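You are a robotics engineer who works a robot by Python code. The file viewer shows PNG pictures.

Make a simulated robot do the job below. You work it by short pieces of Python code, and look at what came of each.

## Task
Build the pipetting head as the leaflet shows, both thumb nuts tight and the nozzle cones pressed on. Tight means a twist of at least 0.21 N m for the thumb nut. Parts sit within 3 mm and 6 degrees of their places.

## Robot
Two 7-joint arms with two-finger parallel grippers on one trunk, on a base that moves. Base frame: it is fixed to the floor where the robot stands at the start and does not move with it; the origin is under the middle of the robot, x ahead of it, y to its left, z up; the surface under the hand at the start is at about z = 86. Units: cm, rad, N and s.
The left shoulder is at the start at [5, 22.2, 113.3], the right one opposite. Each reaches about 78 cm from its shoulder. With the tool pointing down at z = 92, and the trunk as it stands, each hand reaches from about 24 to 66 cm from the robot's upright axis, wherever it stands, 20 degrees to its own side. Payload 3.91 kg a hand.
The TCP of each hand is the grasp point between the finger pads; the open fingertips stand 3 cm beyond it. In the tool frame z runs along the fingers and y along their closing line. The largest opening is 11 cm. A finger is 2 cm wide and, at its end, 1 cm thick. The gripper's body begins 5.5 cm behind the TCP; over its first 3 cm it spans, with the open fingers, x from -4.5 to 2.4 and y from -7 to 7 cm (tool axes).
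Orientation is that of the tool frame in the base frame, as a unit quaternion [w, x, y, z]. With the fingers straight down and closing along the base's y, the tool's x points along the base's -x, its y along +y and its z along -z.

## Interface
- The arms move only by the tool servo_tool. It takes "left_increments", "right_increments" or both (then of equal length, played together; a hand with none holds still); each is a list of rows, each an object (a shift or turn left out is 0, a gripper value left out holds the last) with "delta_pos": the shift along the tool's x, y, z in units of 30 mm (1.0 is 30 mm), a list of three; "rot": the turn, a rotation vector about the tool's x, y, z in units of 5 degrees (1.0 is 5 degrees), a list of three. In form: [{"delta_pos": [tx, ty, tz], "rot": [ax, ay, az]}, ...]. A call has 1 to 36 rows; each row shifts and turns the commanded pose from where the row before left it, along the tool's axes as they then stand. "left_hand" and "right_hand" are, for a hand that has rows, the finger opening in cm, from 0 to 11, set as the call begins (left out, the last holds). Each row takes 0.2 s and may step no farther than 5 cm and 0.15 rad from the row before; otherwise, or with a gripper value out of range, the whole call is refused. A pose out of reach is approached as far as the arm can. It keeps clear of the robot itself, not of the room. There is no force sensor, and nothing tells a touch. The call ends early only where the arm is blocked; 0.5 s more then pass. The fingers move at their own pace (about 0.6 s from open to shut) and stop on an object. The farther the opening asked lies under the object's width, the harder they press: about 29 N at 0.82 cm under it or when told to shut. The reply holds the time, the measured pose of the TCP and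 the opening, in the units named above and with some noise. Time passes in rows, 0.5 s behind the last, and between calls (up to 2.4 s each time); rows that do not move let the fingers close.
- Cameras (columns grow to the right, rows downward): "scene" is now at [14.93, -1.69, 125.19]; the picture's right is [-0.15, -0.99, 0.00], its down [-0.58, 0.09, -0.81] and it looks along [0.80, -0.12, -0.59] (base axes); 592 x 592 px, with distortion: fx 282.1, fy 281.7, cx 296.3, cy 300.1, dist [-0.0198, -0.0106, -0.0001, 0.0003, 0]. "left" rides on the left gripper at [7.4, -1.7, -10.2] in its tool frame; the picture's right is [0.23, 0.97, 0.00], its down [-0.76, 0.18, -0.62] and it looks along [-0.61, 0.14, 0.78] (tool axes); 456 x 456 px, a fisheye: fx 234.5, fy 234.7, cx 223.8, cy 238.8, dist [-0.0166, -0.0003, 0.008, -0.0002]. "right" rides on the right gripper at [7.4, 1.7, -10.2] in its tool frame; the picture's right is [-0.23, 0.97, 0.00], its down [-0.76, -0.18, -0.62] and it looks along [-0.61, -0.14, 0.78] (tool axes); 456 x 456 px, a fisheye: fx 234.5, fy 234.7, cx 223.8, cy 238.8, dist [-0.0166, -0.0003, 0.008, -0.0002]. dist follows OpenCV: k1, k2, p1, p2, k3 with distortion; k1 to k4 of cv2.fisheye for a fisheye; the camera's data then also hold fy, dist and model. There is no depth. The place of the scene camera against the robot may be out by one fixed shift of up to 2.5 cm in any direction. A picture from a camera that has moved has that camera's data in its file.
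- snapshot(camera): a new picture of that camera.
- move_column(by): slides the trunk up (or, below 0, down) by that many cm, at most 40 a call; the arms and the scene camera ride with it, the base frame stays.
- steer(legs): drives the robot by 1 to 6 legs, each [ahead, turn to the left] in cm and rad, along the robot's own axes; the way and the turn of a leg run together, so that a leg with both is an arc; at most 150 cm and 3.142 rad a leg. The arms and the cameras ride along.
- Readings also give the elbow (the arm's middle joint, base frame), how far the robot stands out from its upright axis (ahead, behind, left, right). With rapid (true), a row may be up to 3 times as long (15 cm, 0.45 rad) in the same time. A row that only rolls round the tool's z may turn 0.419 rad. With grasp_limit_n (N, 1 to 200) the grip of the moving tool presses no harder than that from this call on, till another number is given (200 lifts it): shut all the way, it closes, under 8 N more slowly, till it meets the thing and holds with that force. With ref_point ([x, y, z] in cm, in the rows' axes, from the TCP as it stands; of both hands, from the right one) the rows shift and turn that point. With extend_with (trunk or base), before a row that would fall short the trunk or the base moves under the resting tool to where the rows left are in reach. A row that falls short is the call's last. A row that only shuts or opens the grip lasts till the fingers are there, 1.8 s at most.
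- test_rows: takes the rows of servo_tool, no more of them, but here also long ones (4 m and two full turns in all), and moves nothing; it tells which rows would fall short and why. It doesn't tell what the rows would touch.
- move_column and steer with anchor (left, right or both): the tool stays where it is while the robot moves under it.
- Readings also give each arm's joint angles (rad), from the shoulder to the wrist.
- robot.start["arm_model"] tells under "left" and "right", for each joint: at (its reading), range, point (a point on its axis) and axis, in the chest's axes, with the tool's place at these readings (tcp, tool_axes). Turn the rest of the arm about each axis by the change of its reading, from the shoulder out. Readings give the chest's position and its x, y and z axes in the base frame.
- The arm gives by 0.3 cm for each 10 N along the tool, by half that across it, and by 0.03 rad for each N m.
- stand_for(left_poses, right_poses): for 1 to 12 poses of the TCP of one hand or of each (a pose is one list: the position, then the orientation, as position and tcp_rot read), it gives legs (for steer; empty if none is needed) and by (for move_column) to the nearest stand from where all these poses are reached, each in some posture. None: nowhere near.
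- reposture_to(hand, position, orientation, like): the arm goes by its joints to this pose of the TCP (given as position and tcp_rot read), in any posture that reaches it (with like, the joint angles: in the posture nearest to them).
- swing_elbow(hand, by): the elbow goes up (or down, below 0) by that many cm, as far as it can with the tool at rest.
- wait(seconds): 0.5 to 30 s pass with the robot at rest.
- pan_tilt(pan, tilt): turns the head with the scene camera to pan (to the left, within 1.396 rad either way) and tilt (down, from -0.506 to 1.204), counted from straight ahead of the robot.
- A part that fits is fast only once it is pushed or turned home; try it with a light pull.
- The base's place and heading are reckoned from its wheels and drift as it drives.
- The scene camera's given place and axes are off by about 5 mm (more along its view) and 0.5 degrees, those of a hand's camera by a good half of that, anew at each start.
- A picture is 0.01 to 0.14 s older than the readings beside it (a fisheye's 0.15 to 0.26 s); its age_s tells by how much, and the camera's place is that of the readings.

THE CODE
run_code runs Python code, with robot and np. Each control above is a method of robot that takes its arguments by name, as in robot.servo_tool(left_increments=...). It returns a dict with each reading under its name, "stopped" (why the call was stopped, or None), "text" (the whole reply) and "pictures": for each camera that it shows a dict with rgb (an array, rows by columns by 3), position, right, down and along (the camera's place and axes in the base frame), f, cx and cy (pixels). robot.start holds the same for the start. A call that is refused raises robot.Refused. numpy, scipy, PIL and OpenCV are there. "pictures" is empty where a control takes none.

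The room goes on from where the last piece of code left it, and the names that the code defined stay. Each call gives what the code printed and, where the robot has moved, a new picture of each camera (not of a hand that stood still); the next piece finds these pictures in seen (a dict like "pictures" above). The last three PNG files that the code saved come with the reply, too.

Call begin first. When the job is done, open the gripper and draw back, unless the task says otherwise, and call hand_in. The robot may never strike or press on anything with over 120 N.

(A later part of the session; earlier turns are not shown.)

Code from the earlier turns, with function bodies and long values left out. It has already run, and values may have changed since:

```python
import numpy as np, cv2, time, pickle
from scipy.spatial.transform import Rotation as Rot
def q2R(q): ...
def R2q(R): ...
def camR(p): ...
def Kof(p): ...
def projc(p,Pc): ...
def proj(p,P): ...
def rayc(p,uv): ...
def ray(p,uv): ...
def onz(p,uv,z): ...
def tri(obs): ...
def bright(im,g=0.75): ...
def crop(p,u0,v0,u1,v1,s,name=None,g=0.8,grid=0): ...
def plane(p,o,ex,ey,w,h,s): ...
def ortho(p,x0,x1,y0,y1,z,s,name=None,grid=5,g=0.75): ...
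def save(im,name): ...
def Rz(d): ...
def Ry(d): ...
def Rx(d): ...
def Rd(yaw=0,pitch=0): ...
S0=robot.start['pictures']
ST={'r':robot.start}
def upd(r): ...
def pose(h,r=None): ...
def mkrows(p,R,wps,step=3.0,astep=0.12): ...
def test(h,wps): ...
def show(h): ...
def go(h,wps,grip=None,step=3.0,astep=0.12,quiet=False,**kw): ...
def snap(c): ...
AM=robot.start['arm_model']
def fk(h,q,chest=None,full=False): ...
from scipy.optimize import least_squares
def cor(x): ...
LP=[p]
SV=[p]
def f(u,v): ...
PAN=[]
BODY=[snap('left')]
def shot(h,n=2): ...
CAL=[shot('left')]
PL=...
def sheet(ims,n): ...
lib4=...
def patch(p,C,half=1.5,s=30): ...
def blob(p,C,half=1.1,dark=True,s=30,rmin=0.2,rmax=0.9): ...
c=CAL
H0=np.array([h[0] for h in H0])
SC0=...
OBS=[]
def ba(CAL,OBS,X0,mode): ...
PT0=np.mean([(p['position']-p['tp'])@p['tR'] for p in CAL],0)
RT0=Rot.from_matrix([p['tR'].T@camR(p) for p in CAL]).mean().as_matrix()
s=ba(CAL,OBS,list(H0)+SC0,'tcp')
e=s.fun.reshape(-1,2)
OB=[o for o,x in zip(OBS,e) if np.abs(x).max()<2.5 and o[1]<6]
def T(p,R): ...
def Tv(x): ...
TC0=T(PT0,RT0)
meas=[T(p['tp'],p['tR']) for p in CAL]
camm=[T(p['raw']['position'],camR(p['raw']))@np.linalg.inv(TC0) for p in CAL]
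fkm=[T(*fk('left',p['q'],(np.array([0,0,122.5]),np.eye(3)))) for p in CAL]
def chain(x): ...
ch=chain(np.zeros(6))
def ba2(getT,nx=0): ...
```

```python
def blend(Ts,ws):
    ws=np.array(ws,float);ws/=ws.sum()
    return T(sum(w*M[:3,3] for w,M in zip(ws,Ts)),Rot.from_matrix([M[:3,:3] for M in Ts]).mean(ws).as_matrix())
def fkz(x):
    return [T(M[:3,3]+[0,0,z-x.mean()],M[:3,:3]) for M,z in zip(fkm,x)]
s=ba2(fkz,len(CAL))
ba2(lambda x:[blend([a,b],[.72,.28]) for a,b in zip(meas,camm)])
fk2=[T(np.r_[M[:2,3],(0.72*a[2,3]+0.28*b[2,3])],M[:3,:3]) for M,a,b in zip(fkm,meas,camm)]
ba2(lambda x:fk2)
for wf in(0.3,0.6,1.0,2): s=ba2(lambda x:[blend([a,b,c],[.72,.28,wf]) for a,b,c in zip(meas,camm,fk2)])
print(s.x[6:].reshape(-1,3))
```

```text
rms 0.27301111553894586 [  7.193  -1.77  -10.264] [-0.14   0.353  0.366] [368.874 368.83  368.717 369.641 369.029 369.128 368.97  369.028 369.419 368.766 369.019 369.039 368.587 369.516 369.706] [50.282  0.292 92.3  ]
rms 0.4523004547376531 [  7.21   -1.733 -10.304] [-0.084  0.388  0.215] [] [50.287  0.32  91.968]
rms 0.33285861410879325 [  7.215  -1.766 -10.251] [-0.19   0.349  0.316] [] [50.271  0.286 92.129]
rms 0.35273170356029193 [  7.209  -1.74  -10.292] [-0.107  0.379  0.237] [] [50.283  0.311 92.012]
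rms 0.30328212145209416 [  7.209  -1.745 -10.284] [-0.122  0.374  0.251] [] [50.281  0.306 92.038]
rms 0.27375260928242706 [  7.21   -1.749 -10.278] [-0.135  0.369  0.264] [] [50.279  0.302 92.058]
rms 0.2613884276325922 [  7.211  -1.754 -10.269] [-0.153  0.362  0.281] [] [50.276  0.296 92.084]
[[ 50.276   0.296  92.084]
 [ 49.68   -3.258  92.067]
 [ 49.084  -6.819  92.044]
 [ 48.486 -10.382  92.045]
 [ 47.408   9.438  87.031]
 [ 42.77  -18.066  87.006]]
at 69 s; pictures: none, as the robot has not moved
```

```python
TC={'left':TC0@Tv(s.x[:6])};TCraw={'left':TC0}
HOLES=s.x[6:18].reshape(4,3).copy();SCR=s.x[18:].reshape(-1,3).copy()
pr=robot.start['pictures']['right'];Mr=np.linalg.inv(T(*pose('right',robot.start)))@T(pr['position'],camR(pr))
TC['right']=Mr.copy();TCraw['right']=Mr.copy()
lib5=r'''
CH=[];CMD={}
def upd(r):
    ST['r']=r
    if r.get('stopped'): print('STOPPED:',r['stopped'])
    for l in r['text'].split('\n'):
        if any(k in l for k in('short','out of reach','blocked','bump')): print('!!',l)
    c=(np.array(r['chest position']),np.array(r['chest axes']).T)
    if not CH or np.abs(c[0]-CH[-1][0]).max()>0.015: CH.append(c)
    return r
def chest():
    c=np.mean([x[0] for x in CH[-60:]],0);c[2]=ST['r']['chest position'][2]
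    return c,Rot.from_matrix([x[1] for x in CH[-60:]]).mean().as_matrix()
def est(h,cam=None):
    Ts=[T(*pose(h))];ws=[.72]
    if cam is not None: Ts.append(T(cam['position'],camR(cam))@np.linalg.inv(TCraw[h]));ws.append(.28)
    F=T(*fk(h,ST['r'][h+'_joint angles'],chest()))
    F[2,3]=0.4*F[2,3]+0.6*blend(Ts,ws)[2,3]
    return blend(Ts+[F],ws+[2])
def sync(h=None):
    for k in([h] if h else['left','right']):
        M=est(k);CMD[k]=(M[:3,3].copy(),M[:3,:3].copy())
def setcam(p):
    M=p['T']@TC[p['h']];p['position']=M[:3,3];p['right'],p['down'],p['along']=M[:3,0],M[:3,1],M[:3,2];return p
def shot(h,n=3,wait=True):
    if wait: upd(robot.wait(seconds=0.5))
    ps=[snap(h) for _ in range(n)]
    p=dict(ps[-1]);p['rgb']=np.mean([q['rgb'].astype(float) for q in ps],0).round().astype(np.uint8)
    p['h']=h;p['tp'],p['tR']=pose(h);p['w']=ST['r'][h+'_grip_width'];p['q']=ST['r'][h+'_joint angles'];p['raw']={k:p[k] for k in('position','right','down','along')}
    p['chest']=ST['r']['chest position'];p['T']=est(h,p['raw']);p['cmd']=CMD.get(h)
    return setcam(p)
def go(h,wps,grip=None,step=3.0,astep=0.12,quiet=False,**kw):
    p,R=CMD[h];rows,p1,R1=mkrows(p,R,wps,step,astep)
    for i in range(0,len(rows),36):
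        a={h+'_increments':rows[i:i+36]}
        if grip is not None:a[h+'_hand']=grip
        r=upd(robot.servo_tool(**a,**kw))
        bad=r.get('stopped') or 'out of reach' in r['text'] or 'short' in r['text']
        if bad:break
    CMD[h]=(p1,R1);M=est(h)
    if not quiet or bad:
        show(h);print('  est-cmd',M[:3,3]-p1,np.degrees(Rot.from_matrix(M[:3,:3]@R1.T).as_rotvec()))
    if bad: sync(h);raise RuntimeError('move ended short')
    return r
def rel(h,d,step=1.0,**kw): return go(h,[(CMD[h][0]+np.array(d,float),None)],step=step,**kw)
def grip(h,w,n=4,**kw):
    r=upd(robot.servo_tool(**{h+'_increments':[{}]*n,h+'_hand':w},**kw));print('width',r[h+'_grip_width']);return r
def test(h,wps):
    p,R=CMD[h];rows,_,_=mkrows(p,R,wps,step=20,astep=0.6)
    r=robot.test_rows(**{h+'_increments':rows});print(r['text']);return r
'''
open('lib5.py','w').write(lib5); exec(lib5)
CH[:]=[(np.zeros(3),np.eye(3))]*10
upd(robot.wait(seconds=0.5));sync()
for p,a,b,c in zip(CAL,meas,camm,fk2): p['T']=blend([a,b,c],[.72,.28,2]);setcam(p)
V=[]
for w in [([50,12,108],Rd(-40,0)),([52,24,102],Rd(-10,15)),([62,22,101],Rd(-10,15)),([64,12,101],Rd(-10,20))]:
    go('left',[w]);V.append(shot('left'))
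save(sheet([crop(np.ascontiguousarray(p['rgb'][::-1,::-1]),20,170,436,456,2.2) for p in V],2),'a.png')
```

```text
left [ 50.    12.27 108.23] ypr [-39.62  -0.11   0.04] w 10.99 q [1.723, 0.499, -1.646, 1.463, 1.703, -1.581, 0.265] elb [31.61, 34.73, 126.66] t 72.4
  est-cmd [-0.013  0.242  0.194] [-0.069 -0.11   0.239]
left [ 51.91  24.32 102.31] ypr [ -9.84 -15.22   0.04] w 10.99 q [1.606, 0.888, -1.689, 1.681, 1.419, -1.264, 0.653] elb [25.23, 44.2, 123.34] t 74.3
  est-cmd [-0.128  0.272  0.331] [ 0.063 -0.312  0.21 ]
left [ 61.89  21.94 101.32] ypr [ -9.95 -14.99   0.04] w 10.99 q [1.543, 0.546, -1.648, 1.094, 1.489, -1.237, 0.4] elb [31.2, 35.86, 122.19] t 76.0
  est-cmd [-0.159 -0.063  0.279] [0.082 0.003 0.22 ]
left [ 64.15  11.86 101.18] ypr [ -9.85 -19.98   0.34] w 10.99 q [1.531, 0.304, -1.625, 0.974, 1.395, -1.194, 0.545] elb [33.97, 29.28, 121.11] t 77.7
  est-cmd [ 0.12  -0.094  0.204] [ 0.232 -0.012  0.407]
at 78 s; pictures: scene, left, a.png
```

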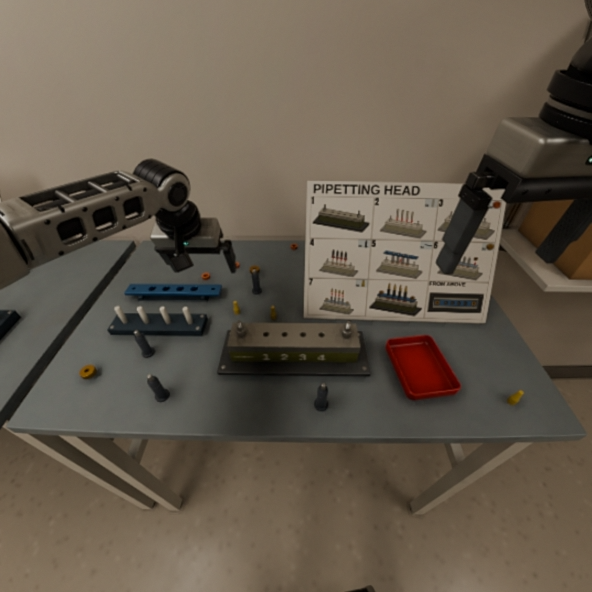

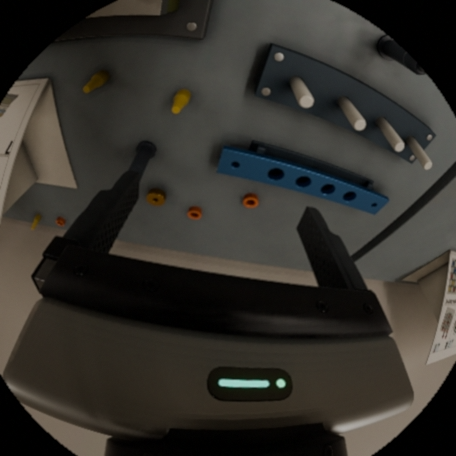

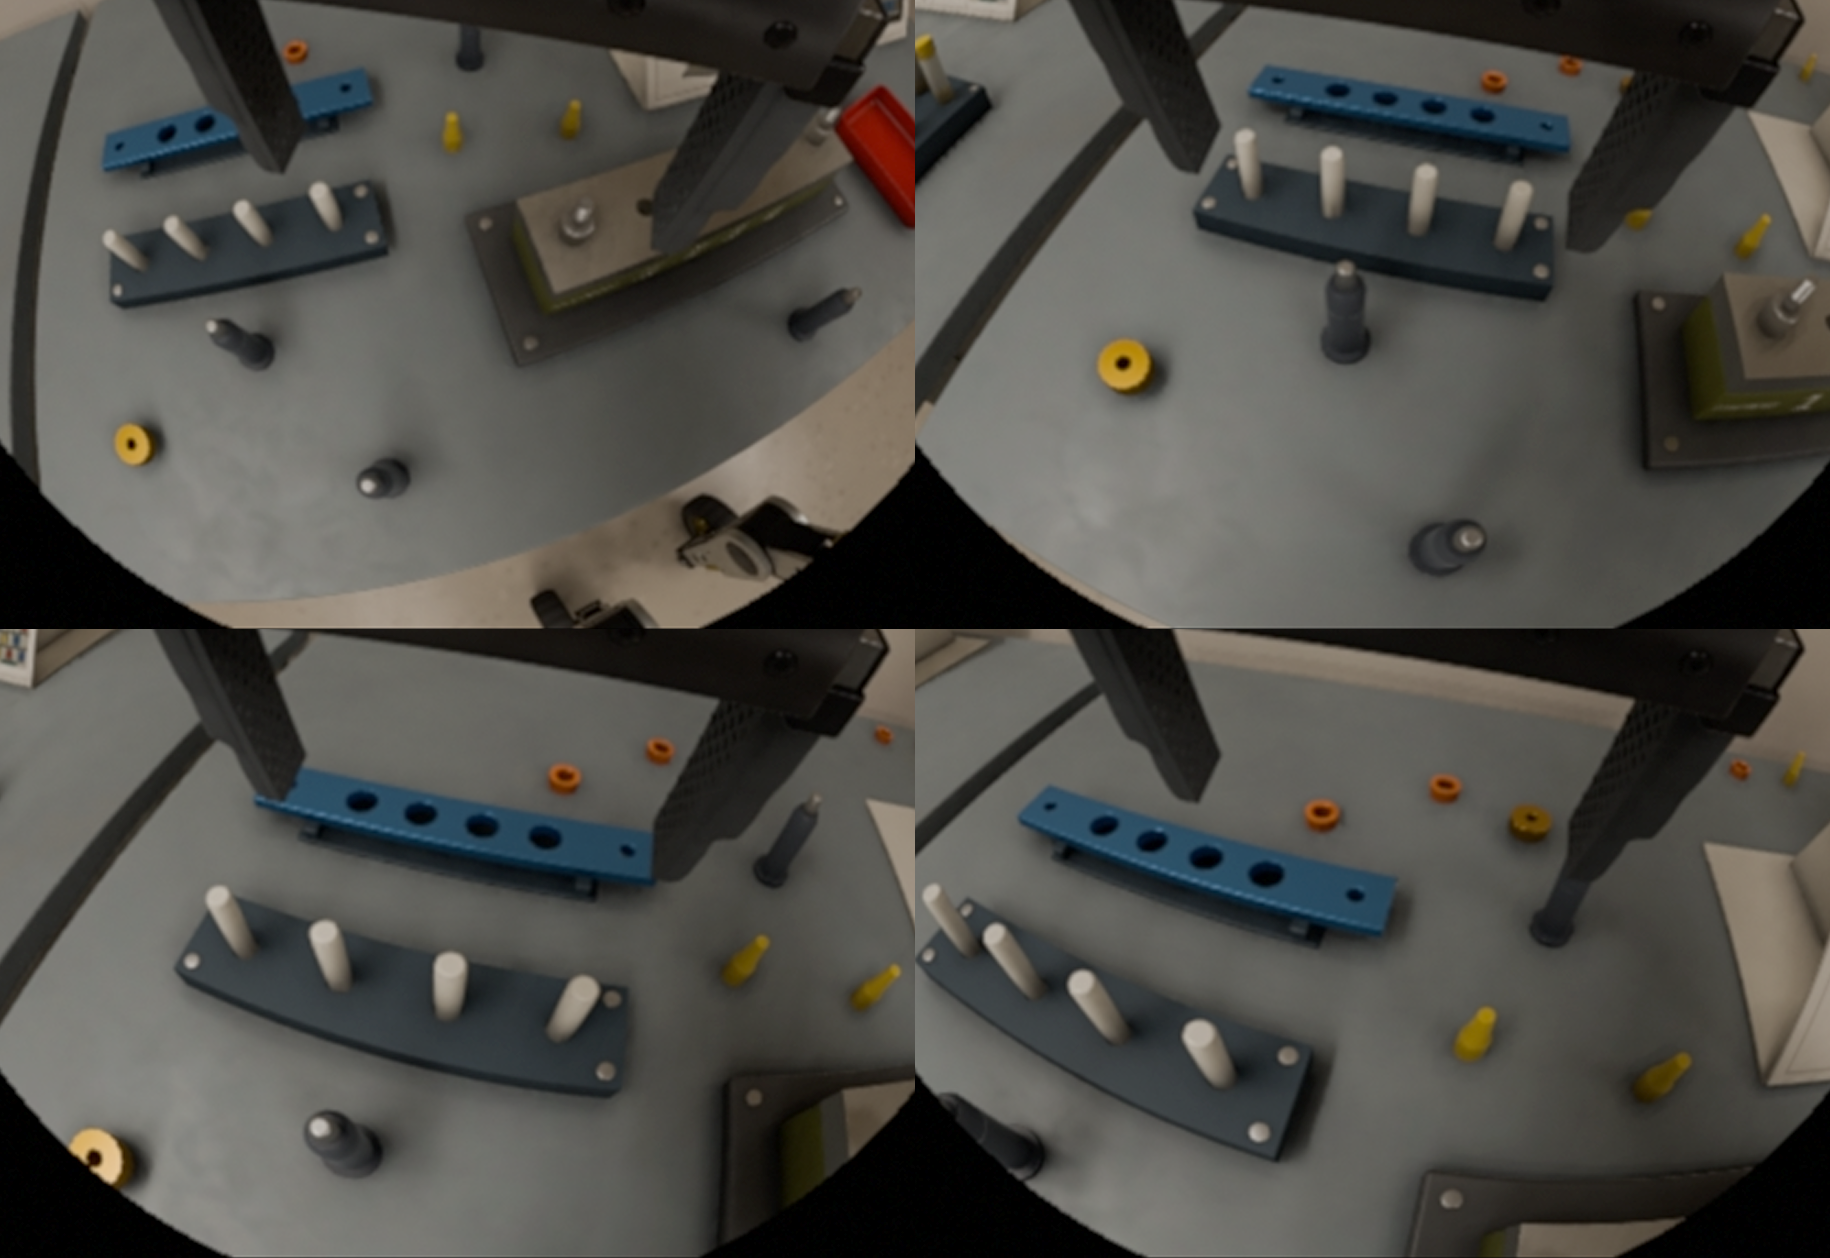

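```python
def mo(X,Y):
    i=int(X//915)+2*int(Y//629);return V[i],(455-(20+(X%915)/2.2),455-(170+(Y%629)/2.2))
F=dict(p1=[(111,237),(1246,137),(219,897),(935,893)],p2=[(173,222),(1331,155),(325,932),(995,934)],p3=[(244,208),(1425,172),(450,965),(1082,981)],p4=[(319,191),(1521,188),(583,989),(1199,1033)],
 barB=[(212,326),(1346,267),(319,1127)],barA=[(368,485),(1471,538)],nutA=[(131,443),(1123,363),(94,1158)],coneA=[(452,118),(761,942),(1487,1015)],coneB=[(574,105),(1764,220),(894,971),(1683,1059)],
 plL=[(119,146),(1277,79),(1049,806)],plR=[(345,88),(1546,126),(627,850),(1355,895)],pl1=[(167,133),(1337,90),(361,801),(1104,825)],pl4=[(1482,115),(544,837),(1266,874)],
 ringA=[(295,48),(1493,77),(564,775),(1322,811)],ringB=[(1570,62),(660,747),(1445,784)],rs1=[(372,237),(1541,271),(606,1071),(1260,1132)],rs2=[(118,290),(1209,203),(192,961),(928,955)],stud=[(585,205),(1808,285)])
PT={}
for k,l in F.items():
    PT[k],e=tri([mo(*x) for x in l]);print(k,PT[k],e)
def side(p,C,z0,z1,half=2,s=60):
    d=np.array(C[:2])-p['position'][:2];d/=np.linalg.norm(d);ex=np.array([d[1],-d[0],0])
    o=bright(plane(p,np.array([C[0],C[1],z1])-ex*half,ex,[0,0,-1],2*half,z1-z0,s),0.7)
    for z in range(int(np.ceil(z0)),int(z1)+1):
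        v=int((z1-z)*s);cv2.line(o,(0,v),(12,v),(0,255,0),1);cv2.putText(o,str(z),(14,v+4),0,0.45,(0,255,0),1)
        for dx in np.arange(-1,1.1,0.5):cv2.circle(o,(int((half+dx)*s),v),1,(255,0,0),-1)
    return o
save(np.hstack([side(V[1],PT['p1'],84.5,97),side(V[1],PT['p4'],84.5,97),side(V[0],PT['barB'],84.5,97),side(V[1],PT['coneB'],84.5,97),side(V[2],PT['ringB'],84.5,97),side(V[1],PT['stud'],84.5,97),side(CAL[0],PT['barB'],84.5,97)]),'a.png')
```

```text
p1 [62.701 31.717 92.063] [0.029 0.045 0.079 0.037]
p2 [61.854 26.814 92.121] [0.129 0.051 0.042 0.043]
p3 [61.058 21.916 92.051] [0.1   0.023 0.07  0.042]
p4 [60.204 17.013 92.072] [0.035 0.057 0.066 0.025]
barB [54.109 25.334 93.098] [0.035 0.04  0.061]
barA [43.557 20.584 92.95 ] [0.012 0.012]
nutA [50.328 35.822 87.715] [0.057 0.056 0.01 ]
coneA [63.59   6.554 89.   ] [0.019 0.005 0.018]
coneB [60.467 -1.928 89.146] [0.068 0.021 0.054 0.115]
plL [73.787 32.569 88.378] [0.067 0.02  0.065]
plR [70.637 12.522 88.118] [0.035 0.072 0.071 0.029]
pl1 [73.159 27.897 88.191] [0.066 0.04  0.087 0.02 ]
pl4 [71.384 17.261 88.134] [0.075 0.091 0.02 ]
ringA [78.504 15.223 86.794] [0.104 0.09  0.125 0.066]
ringB [82.378  7.155 86.758] [0.073 0.085 0.012]
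rs1 [58.069 15.094 87.811] [0.005 0.055 0.071 0.023]
rs2 [61.147 34.128 88.023] [0.03  0.031 0.038 0.035]
stud [51.142  4.885 95.274] [0.035 0.035]
at 78 s; pictures: a.png
```

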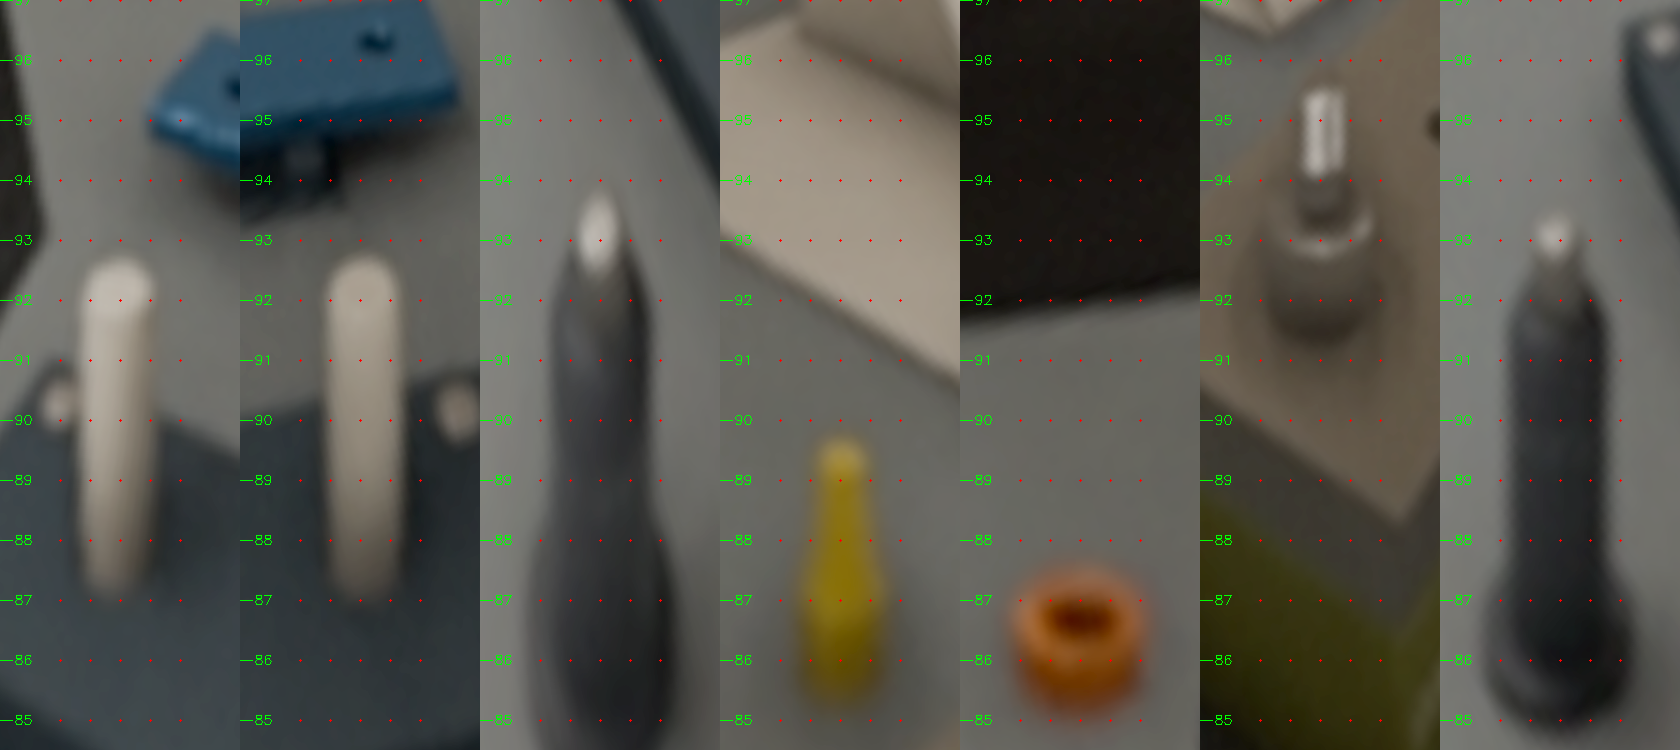

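```python
A0=-9.52
def uvz(P,a=None): return np.atleast_2d(P)@Rz(A0 if a is None else a)
print('holes',uvz(HOLES))
for k in PT: print(k,uvz(PT[k])[0])
b=BODY[1]
fl=lambda X,Y:(455-X/3,455-(150+Y/3))
for nm,l,r_ in [('pelvis',(893,345),(695,232)),('knee',(755,712),(600,545)),('wheel',(780,800),(635,660))]:
    rl=ray(b,fl(*l))[0];rr=ray(b,fl(*r_))[0];c=b['position']
    s_=least_squares(lambda t:(c+rl*t[0])*[1,-1,1]-(c+rr*t[1]),[40,60]);print(nm,c+rl*s_.x[0],s_.fun)
print('shelf corner',[ (uvz(x[0]),x[1]) for x in [tri([(PAN[0],(310,285)),(PAN[3],(809-592,742-592)),(S0['scene'],(566,297)),(seen['scene'],(548,287))])]])
go('left',[([66,10,112],Rd(-40,25)),([74,3,108],Rd(-75,38))]);V.append(shot('left'))
crop(np.ascontiguousarray(V[-1]['rgb'][::-1,::-1]),0,150,456,456,3,'a.png')
```

```text
holes [[49.535  8.607 92.084]
 [49.535  5.004 92.067]
 [49.536  1.393 92.044]
 [49.536 -2.22  92.045]]
p1 [56.591 41.65  92.063]
p2 [56.567 36.675 92.121]
p3 [56.592 31.712 92.051]
p4 [56.561 26.736 92.072]
barB [49.174 33.934 93.098]
barA [39.553 27.505 92.95 ]
nutA [43.711 43.652 87.715]
coneA [61.631 16.981 89.   ]
coneB [59.953  8.099 89.146]
plL [67.385 44.324 88.378]
plR [67.593 24.032 88.118]
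pl1 [67.538 39.612 88.191]
pl4 [67.546 28.829 88.134]
ringA [74.905 27.998 86.794]
ringB [80.06  20.682 86.758]
rs1 [54.773 24.49  87.811]
rs2 [54.66  43.772 88.023]
stud [49.63  13.277 95.274]
pelvis [ 1.6   13.506 91.816] [-0.25  -0.003  0.43 ]
knee [ 7.445 15.833 47.433] [-1.276 -0.025  0.661]
wheel [-4.17  18.08  11.114] [-3.085 -0.137  1.37 ]
shelf corner [(array([[ 69.345, -63.745,  86.404]]), array([0.883, 0.388, 0.645, 0.606]))]
!! left hand out of reach, approached as far as the arm can: row 8 (row 8: joint 4 at its end (1 is at the shoulder); short by 1.8 cm and 0.105 rad)
left [ 68.65   7.54 110.98] ypr [-51.39 -29.17  -0.77] w 10.99 q [1.651, -0.084, -1.478, 0.084, 1.847, -1.29, -0.766] elb [34.28, 17.56, 125.01] t 80.4
  est-cmd [-5.402  4.515  2.956] [ 7.657  4.633 23.188]
Traceback (most recent call last):
  File "code19", line 12, in <module>
    go('left',[([66,10,112],Rd(-40,25)),([74,3,108],Rd(-75,38))]);V.append(shot('left'))
    ~~^^^^^^^^^^^^^^^^^^^^^^^^^^^^^^^^^^^^^^^^^^^^^^^^^^^^^^^^^^^
RuntimeError: move ended short
at 80 s; pictures: scene, left
```

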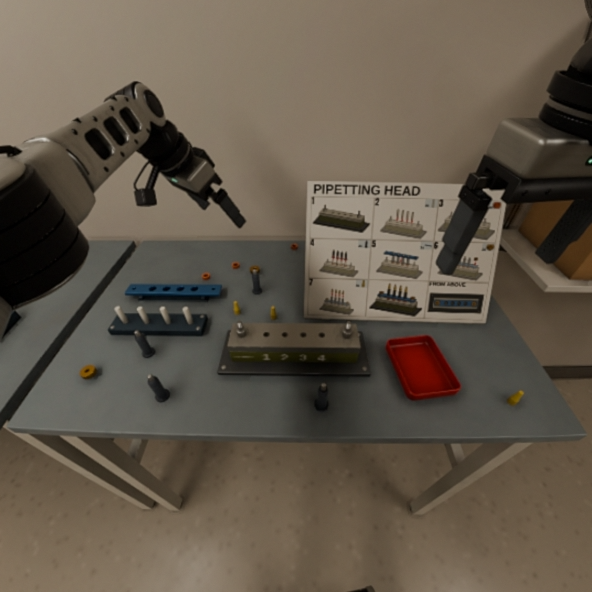

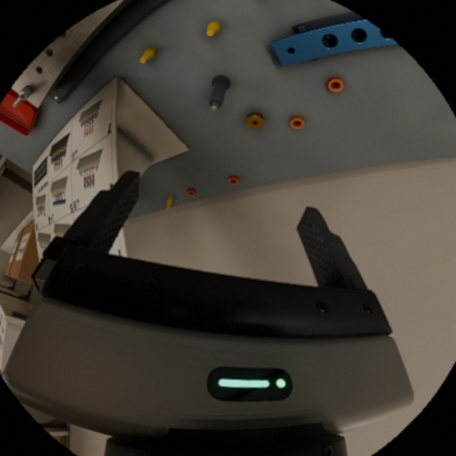

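```python
V.append(shot('left'))
crop(np.ascontiguousarray(V[-1]['rgb'][::-1,::-1]),100,150,456,456,4,'a.png',grid=20)
go('left',[([62,12,112],Rd(-35,25)),([60,0,122],Rd(-25,35))]);V.append(shot('left'))
crop(np.ascontiguousarray(V[-1]['rgb'][::-1,::-1]),100,150,456,456,4,'b.png',grid=20)
```

```text
left [ 60.09   0.21 121.85] ypr [-24.71 -35.01   0.05] w 10.99 q [1.848, 0.23, -1.497, 1.192, 1.45, -1.274, 0.574] elb [33.17, 27.27, 130.52] t 83.7
  est-cmd [ 0.058  0.094 -0.102] [-0.022 -0.057  0.2  ]
at 84 s; pictures: scene, left, a.png, b.png
```

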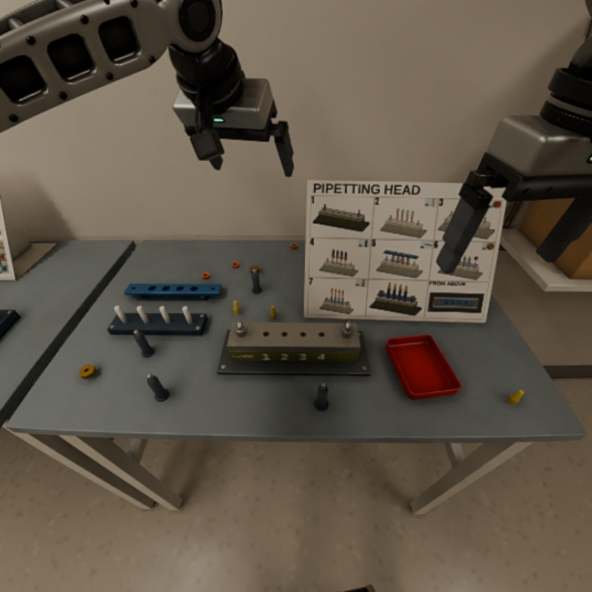

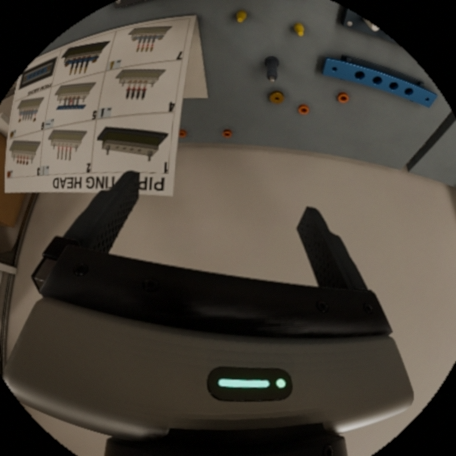

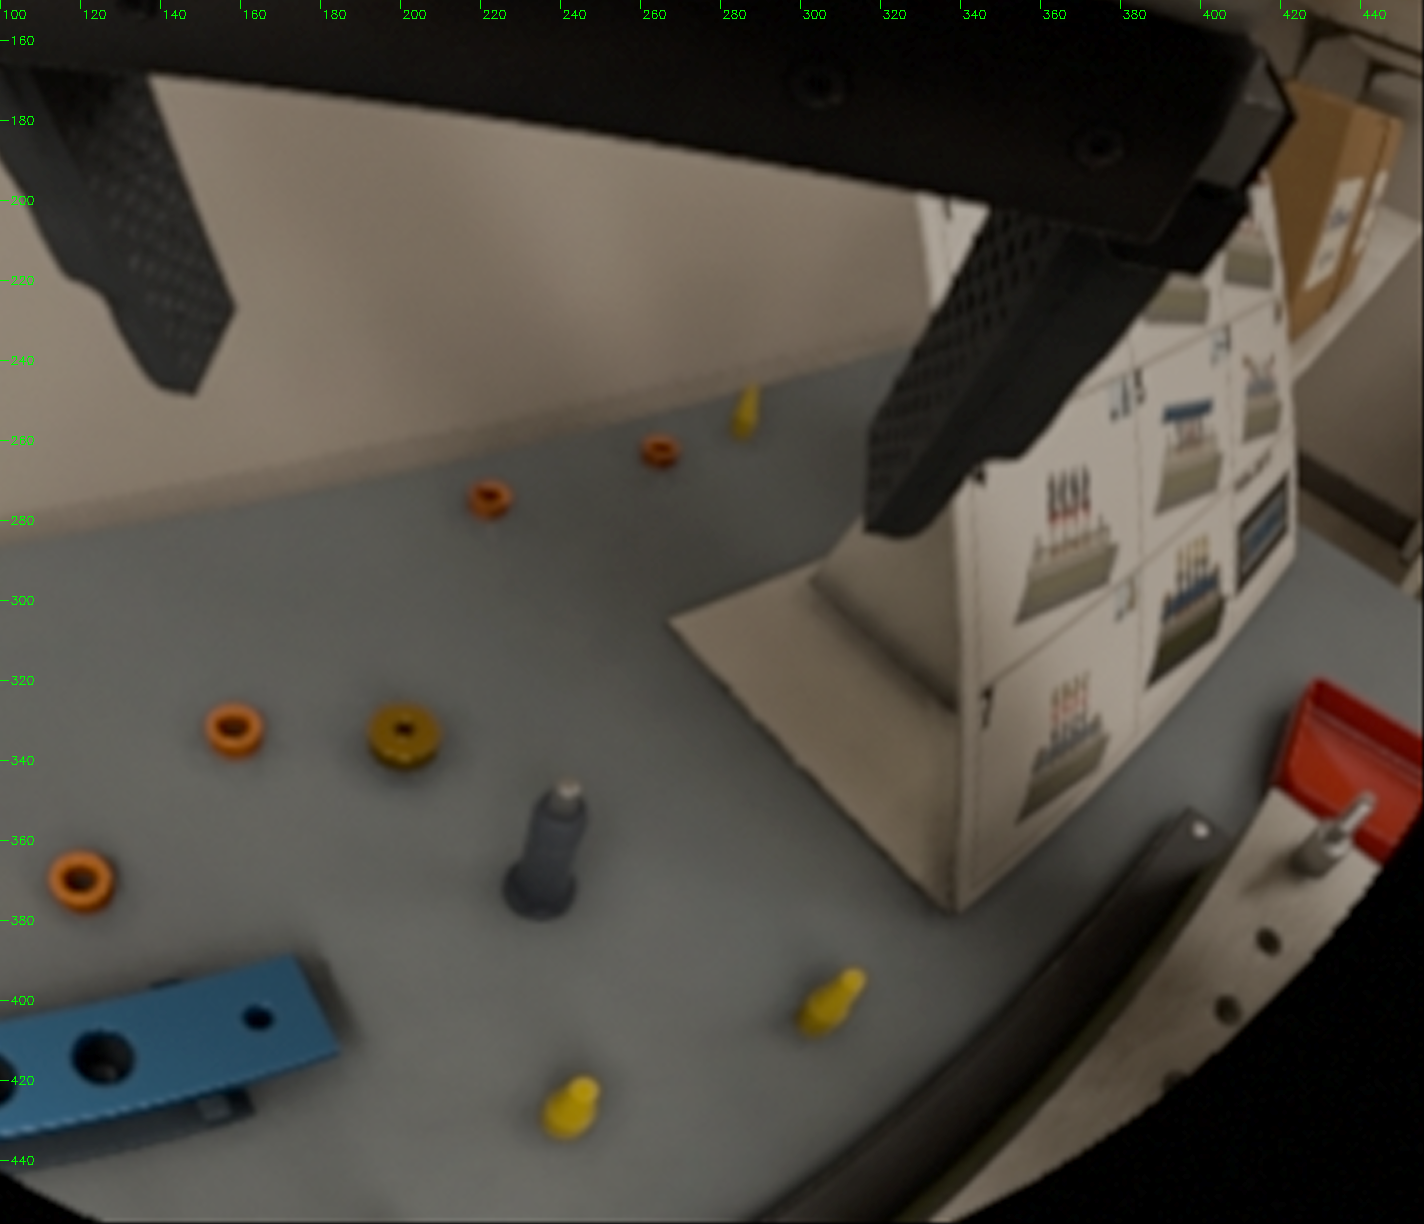

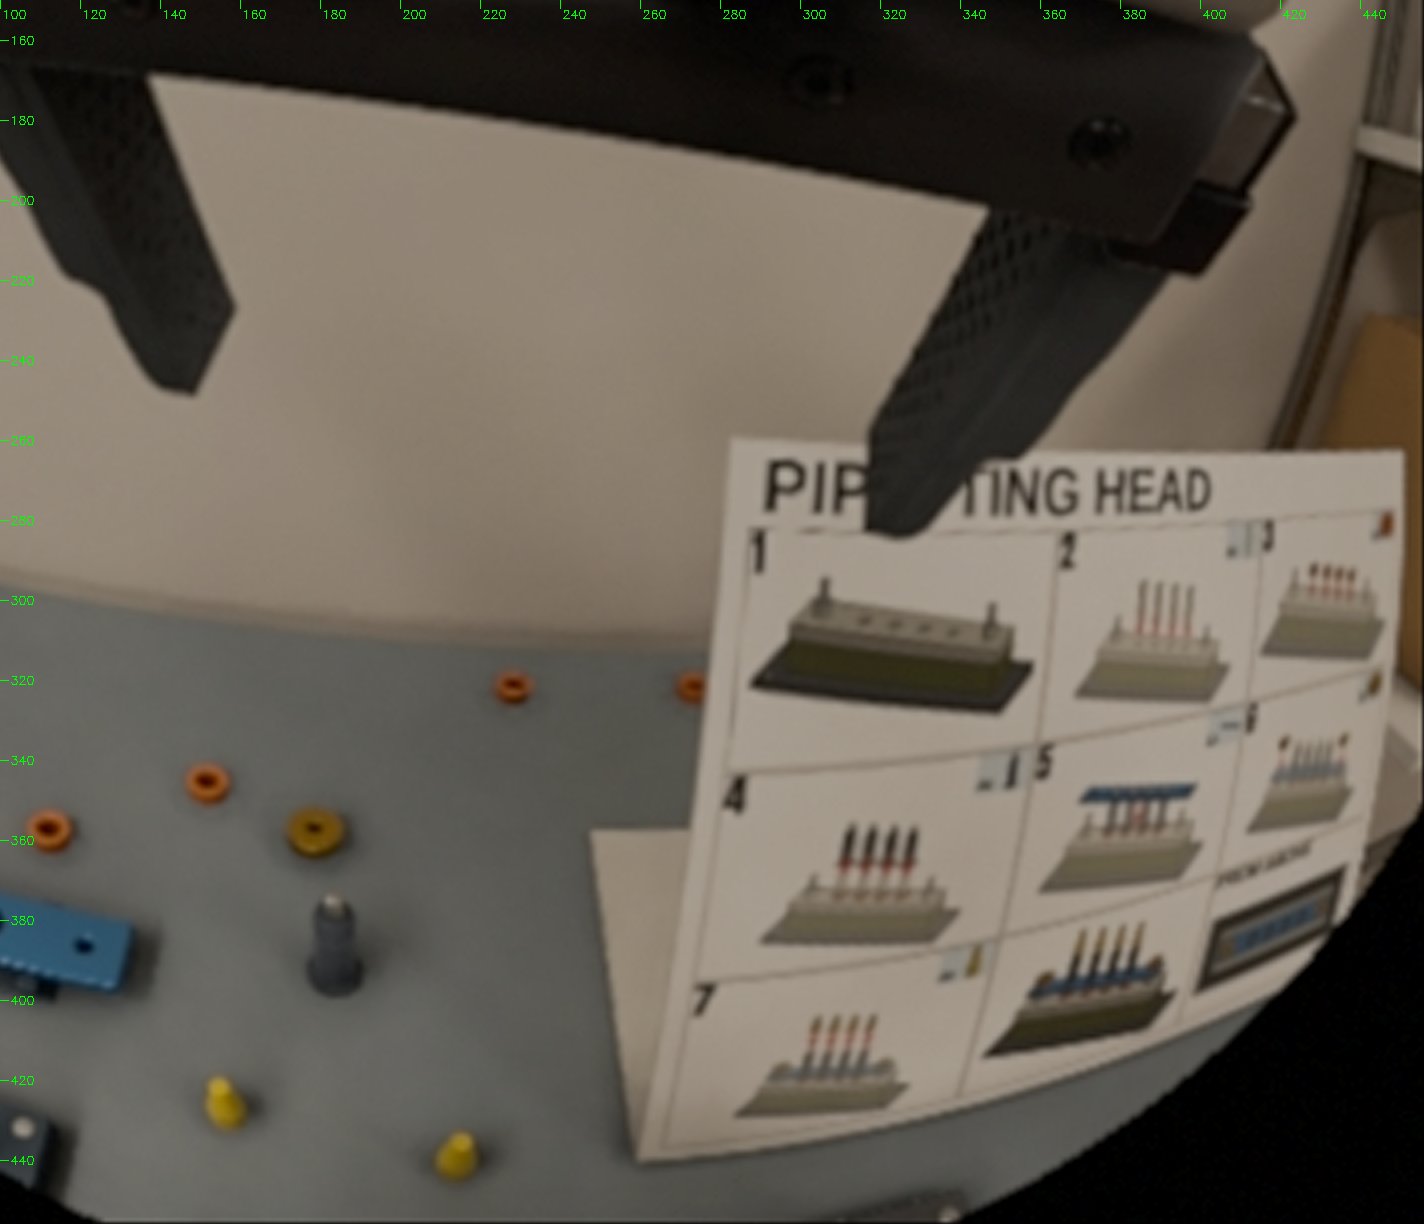

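```python
def ob(p,X,Y): return (p,(455-(100+X/4),455-(150+Y/4)))
a,b=V[4],V[5];sv=SV[0]
def so(X,Y): return (sv,(455-X/3,455-(150+Y/3)))
F2=dict(leafBL=[ob(a,957,912),ob(b,638,1161)],leafTL=[ob(b,731,437),so(1133,252),(CAL[14],(455,219))],leafTL2=[ob(b,731,437),so(1133,252),(LP[0],(386,212))],foot=[ob(a,668,621),ob(b,591,831)],ringC=[ob(a,489,494),ob(b,512,685),so(836,465),(CAL[14],(1339-912,999-870))],ringD=[ob(a,660,449),ob(b,695,685),so(972,458),(CAL[14],(1329-912,1051-870))],
 nutB=[ob(a,404,729),ob(b,315,828)],barD=[ob(a,568,790),ob(b,333,903)],coneD=[ob(a,753,387),so(1053,426),mo(1802,756)])
for k,l in F2.items():
    PT[k],e=tri(l);print(k,uvz(PT[k]),e)
for k,o,z in [('ringC',ob(a,489,494),86.75),('ringD',ob(a,660,449),86.75),('coneD',ob(a,744,431),86),('prop',ob(a,812,575),86.2),('prop2',ob(a,955,712),86.2),('back1',ob(a,300,497),86),('back2',ob(a,880,352),86),('wall',ob(a,300,478),86),('leafBR',ob(a,1296,548),86)]:
    print(k,uvz(onz(o[0],o[1],z)))
for p,uv in [(CAL[0],(140,7)),(CAL[0],(300,27)),(CAL[0],(400,76))]: print('front',uvz(onz(p,uv,86)))
print('FL corner',uvz(onz(BODY[0],fl(1163,773),86)))
```

```text
leafBL [[59.431  1.22  86.856]] [0.051 0.051]
leafTL [[ 72.253   1.312 112.42 ]] [1.079 1.091 2.132]
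leafTL2 [[ 73.908   0.775 112.867]] [0.129 0.103 0.177]
foot [[78.395  0.724 86.59 ]] [0.003 0.003]
ringC [[89.232  4.163 87.492]] [0.099 0.119 0.304 0.132]
ringD [[89.656 -7.348 87.213]] [0.157 0.058 0.273 0.061]
nutB [[76.812 14.723 87.819]] [0.012 0.012]
barD [[69.02  13.248 92.942]] [0.076 0.076]
coneD [[ 91.231 -15.612  88.71 ]] [0.135 0.176 0.223]
ringC [[90.03   3.749 86.75 ]]
ringD [[90.022 -7.625 86.75 ]]
coneD [[ 90.29  -14.925  86.   ]]
prop [[77.744 -8.528 86.2  ]]
prop2 [[66.802 -7.684 86.2  ]]
back1 [[93.969 12.76  86.   ]]
back2 [[ 94.376 -34.039  86.   ]]
wall [[95.543 12.22  86.   ]]
leafBR [[ 58.369 -43.554  86.   ]]
front [[32.67  -3.252 86.   ]]
front [[31.383 16.138 86.   ]]
front [[30.651 32.474 86.   ]]
FL corner [[33.985 54.396 86.   ]]
at 84 s; pictures: none, as the robot has not moved
```

```python
from scipy.optimize import minimize
def rod(a,t):
    K=np.array([[0,-a[2],a[1]],[a[2],0,-a[0]],[-a[1],a[0],0]]);return np.eye(3)+np.sin(t)*K+(1-np.cos(t))*K@K
AX={h:np.array(AM[h]['axis'])/np.linalg.norm(AM[h]['axis'],axis=1)[:,None] for h in AM};AP={h:np.array(AM[h]['point']) for h in AM}
def fkf(h,q,c,C):
    m=AM[h];R=np.eye(3);t=np.zeros(3);pts=np.zeros((7,3))
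    for i in range(7):
        p=AP[h][i];pts[i]=R@p+t;Ri=rod(AX[h][i],q[i]-m['at'][i]);t=t+R@(p-Ri@p);R=R@Ri
    return C@(R@np.array(m['tcp'])+t)+c,C@R@np.array(m['tool_axes']).T,pts@C.T+c
def spheres(h,P,R,pts,w=4):
    S=[]
    for t in np.linspace(0.3,1,6):S.append(np.r_[pts[1]*(1-t)+pts[3]*t,6])
    for t in np.linspace(0.1,1,16):S.append(np.r_[pts[3]*(1-t)+pts[5]*t,4.2 if t>0.35 else 5.2])
    sg=-1 if h=='left' else 1
    L=[[0,0,-15.5,3.7],[0,0,-12.5,3.9],[7.9,1.7*sg,-10.8,2.3],[5,1*sg,-13,1.5]]+[[x,y,z,1.7] for x in(-2.9,1) for y in(-5.5,-2,2,5.5) for z in(-7.2,-10)]
    for l in L:S.append(np.r_[P+R@l[:3],l[3]])
    return np.array(S)
LO=np.array([59,1.2,86.]);LE=np.array([15,0,26.8]);LL=np.linalg.norm(LE);LE=LE/LL
def dleaf(X):
    d=X-LO;a=np.clip(d@LE,0,LL);b=np.clip(d[:,1],-44,0);return np.linalg.norm(d-a[:,None]*LE-b[:,None]*np.array([0,1,0]),axis=1)
def dbox(X,lo,hi): return np.linalg.norm(X-np.clip(X,lo,hi),axis=1)
def clear(S):
    X=S[:,:3];r=S[:,3]
    return np.r_[dleaf(X)-r,95.3-X[:,0]-r,X[:,2]-86-r+1.0,dbox(X,[66,-34,86],[78.3,-7.7,106])-r,dbox(X,[46,-10,86],[53,16,96])-r,dbox(X,[68,12,86],[70,14.5,93])-r]
def solve(h,tgt,hd=None,zc=None,seed=0,gz=2.0,gap=2.5,flip=None,q4=0.45):
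    rng=np.random.default_rng(seed);rg=np.array(AM[h]['range'])+[0.12,-0.12];rg[3,0]=q4
    def parts(x):
        a=x[9];C=Rz(np.degrees(a));return fkf(h,x[:7],np.array([x[7]*10,x[8]*10,x[10]*10]),C)
    def eq(x):
        P,R,_=parts(x);return np.r_[(P+R[:,2]*gz-tgt)/10,R[2,1]]
    def iq(x):
        P,R,pts=parts(x);a=x[9]
        return np.r_[clear(spheres(h,P,R,pts))-x[11],32-gap-x[7]*10-4*np.cos(a)-19*np.sqrt(np.sin(a)**2+1e-4),-R[2,2]-np.cos(np.radians(62))]/10
    x0=np.r_[1.5,0.2,-1.6,0.8,1.4,-1.2,-0.5 if not flip else 2.3,2,0,-0.3,11.5,0]+np.r_[rng.normal(0,0.2,7),np.zeros(5)]
    bd=[tuple(r) for r in rg]+[(0,4),(-3,3),(-1.3,0.3) if hd is None else (hd,hd),(11.3,12.38) if zc is None else (zc/10,zc/10),(-10,10)]
    s=minimize(lambda x:-x[11]/10,x0,method='SLSQP',bounds=bd,constraints=[dict(type='eq',fun=eq),dict(type='ineq',fun=iq)],options=dict(maxiter=150))
    P,R,pts=parts(s.x)
    print(s.success,'clear %.1f'%s.x[11],'base',s.x[7:9]*10,'hd %.0f z %.0f'%(np.degrees(s.x[9]),s.x[10]*10),'q',s.x[:7].round(2),'tool z',R[:,2].round(2),'x',R[:,0].round(2),'elb',pts[3].round(0),'wr',pts[5].round(0))
    return s.x
for hd in(0,-0.4,-0.8,None):
    for flip in(0,1): solve('left',np.array([90.4,-15.2,87.6]),hd,flip=flip)
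```

```text
True clear 0.9 base [25.31  -6.663] hd 0 z 116 q [ 1.01 -0.11 -0.6   0.59  1.23 -0.86 -1.03] tool z [ 0.36 -0.75 -0.56] x [-0.24  0.5  -0.83] elb [ 56.  11. 102.] wr [83.  1. 99.]
True clear 1.1 base [25.31  -3.367] hd 0 z 113 q [ 1.23 -0.06 -1.36  0.5   2.21 -0.65  1.93] tool z [ 0.34 -0.81 -0.47] x [ 0.18 -0.43  0.88] elb [ 58.  15. 104.] wr [83.  2. 97.]
True clear -2.4 base [ 18.414 -30.   ] hd -23 z 124 q [ 1.54  0.56 -2.45  0.69  2.25 -0.82 -2.85] tool z [ 0.22 -0.02 -0.98] x [ 0.97 -0.08  0.22] elb [ 61.  -8. 122.] wr [ 86. -15. 108.]
True clear -4.2 base [  8.465 -29.996] hd -23 z 115 q [ 1.33  0.71 -1.58  0.53  2.02 -0.63  2.58] tool z [ 0.6  -0.35 -0.72] x [ 0.62 -0.37  0.69] elb [ 50.  -4. 109.] wr [ 78.  -8. 103.]
True clear -3.4 base [ 13.082 -17.738] hd -46 z 119 q [ 1.53  0.9  -2.42  0.45  2.73 -1.11  1.8 ] tool z [ 0.05 -0.32 -0.95] x [ 0.15 -0.94  0.32] elb [ 62.  -4. 116.] wr [ 89.  -9. 107.]
True clear -4.2 base [9.739 5.843] hd -46 z 120 q [ 1.02  0.43 -0.77  0.57  0.25 -0.73  0.85] tool z [ 0.73 -0.2  -0.65] x [-0.63  0.17 -0.76] elb [ 54.   8. 107.] wr [ 75. -11. 101.]
True clear -1.7 base [ 10.121 -15.945] hd -74 z 124 q [ 1.37  1.42 -2.45  0.56  2.55 -0.95  0.18] tool z [ 0.11 -0.   -0.99] x [-0.99  0.   -0.11] elb [ 62. -12. 121.] wr [ 88. -15. 108.]
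True clear -3.3 base [ 16.154 -27.665] hd -12 z 120 q [ 1.29  0.48 -1.84  0.45  2.74 -0.68  1.83] tool z [ 0.48 -0.58 -0.65] x [ 0.41 -0.51  0.76] elb [ 54.  -1. 112.] wr [ 80.  -3. 101.]
at 84 s; pictures: none, as the robot has not moved
```

```python
L1=np.linalg.norm(AP['left'][3]-AP['left'][1]);L2=np.linalg.norm(AP['left'][5]-AP['left'][3]);print(L1,L2)
from scipy.optimize import differential_evolution
def geo(h,x,tgt,gz=2.2):
    su,sv,sz,yaw,pit,sw,fl_=x
    R=Rd(yaw,pit)
    if fl_>0.5:R=R@Rz(180)
    P=tgt-R[:,2]*gz;W=P-19*R[:,2];S=np.array([su,sv,sz]);d=np.linalg.norm(W-S)
    pen=max(0,d-57.0);d=min(d,57.0)
    a=(L1**2-L2**2+d*d)/(2*d);r=np.sqrt(L1**2-a*a);n=(W-S)/np.linalg.norm(W-S)
    e1=np.cross([0,0,1],n);e1/=np.linalg.norm(e1);e2=np.cross(n,e1)
    if h=='right':e1=-e1
    E=S+a*n+r*(np.cos(sw)*e1+np.sin(sw)*e2)
    pts=np.zeros((7,3));pts[1]=S;pts[3]=E;pts[5]=W
    Sp=spheres(h,P,R,pts);c=clear(Sp)
    c=np.r_[c,dbox(Sp[:,:3],[69,-200,80],[96,-63,200])-Sp[:,3]]
    return c.min()-3*pen,(P,R,E,W,d,np.unravel_index(np.argmin(c),(7,len(Sp))))
tg=np.array([90.4,-15.2,87.6])
for nm,h,bu,bv in [('L30','left',(30,30.5),(-30,40)),('L33','left',(33,33.5),(-30,40)),('L36','left',(36,36.5),(-30,40)),('R','right',(50,60),(-58,-52))]:
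    s=differential_evolution(lambda x:-geo(h,x,tg)[0],[bu,bv,(113,123.8),(-90,90),(0,60),(-0.3,1.6),(0,1)],seed=1,maxiter=60,popsize=12,polish=False)
    c,(P,R,E,W,d,ix)=geo(h,s.x,tg);print(nm,'%.1f'%c,s.x.round(1),E.round(0),W.round(0),round(d,1),ix)
```

```text
29.82820812586636 28.86285675396668
L30 1.1 [ 30.3   6.2 114.3 -67.2  60.    0.4   0.7] [ 59.  12. 110.] [83.  2. 98.] 55.6 (np.int64(3), np.int64(33))
L33 0.9 [ 33.5  13.3 113.1 -54.4  39.8  -0.3   0.5] [ 62.  16. 105.] [ 83.  -4. 104.] 52.8 (np.int64(1), np.int64(32))
L36 1.1 [ 36.3  12.8 118.9 -67.2  60.    0.2   0.6] [ 64.  19. 110.] [83.  2. 98.] 52.6 (np.int64(3), np.int64(33))
R 1.5 [ 57.2 -53.2 123.3 -39.7  20.5   1.    0.8] [ 79. -33. 125.] [ 85. -10. 107.] 53.2 (np.int64(1), np.int64(24))
at 84 s; pictures: none, as the robot has not moved
```

```python
go('left',[([48,20,120],Rd(-10,10))])
w=[([38,-25,114],Rd(60,0)),([30,-30,108],Rd(125,35))]
test('right',w)
go('right',w)
BODY.append(shot('right'))
crop(np.ascontiguousarray(BODY[-1]['rgb'][::-1,::-1]),0,150,456,456,3,'a.png')
```

```text
left [ 47.85  20.16 119.54] ypr [ -9.88 -10.4   -0.37] w 10.99 q [1.902, 0.777, -1.503, 1.656, 1.717, -1.705, 0.724] elb [26.46, 41.52, 130.11] t 86.3
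  est-cmd [-0.107  0.12  -0.448] [-0.38  -0.464 -0.041]
every row is in reach
right [ 29.91 -30.21 107.8 ] ypr [125.02 -35.36  -0.11] w 10.99 q [1.962, 1.456, -1.958, 1.979, 2.225, -1.613, -1.662] elb [10.08, -51.53, 123.41] t 90.8
  est-cmd [-0.098 -0.18  -0.2  ] [0.326 0.079 0.081]
at 91 s; pictures: scene, right, left, a.png
```

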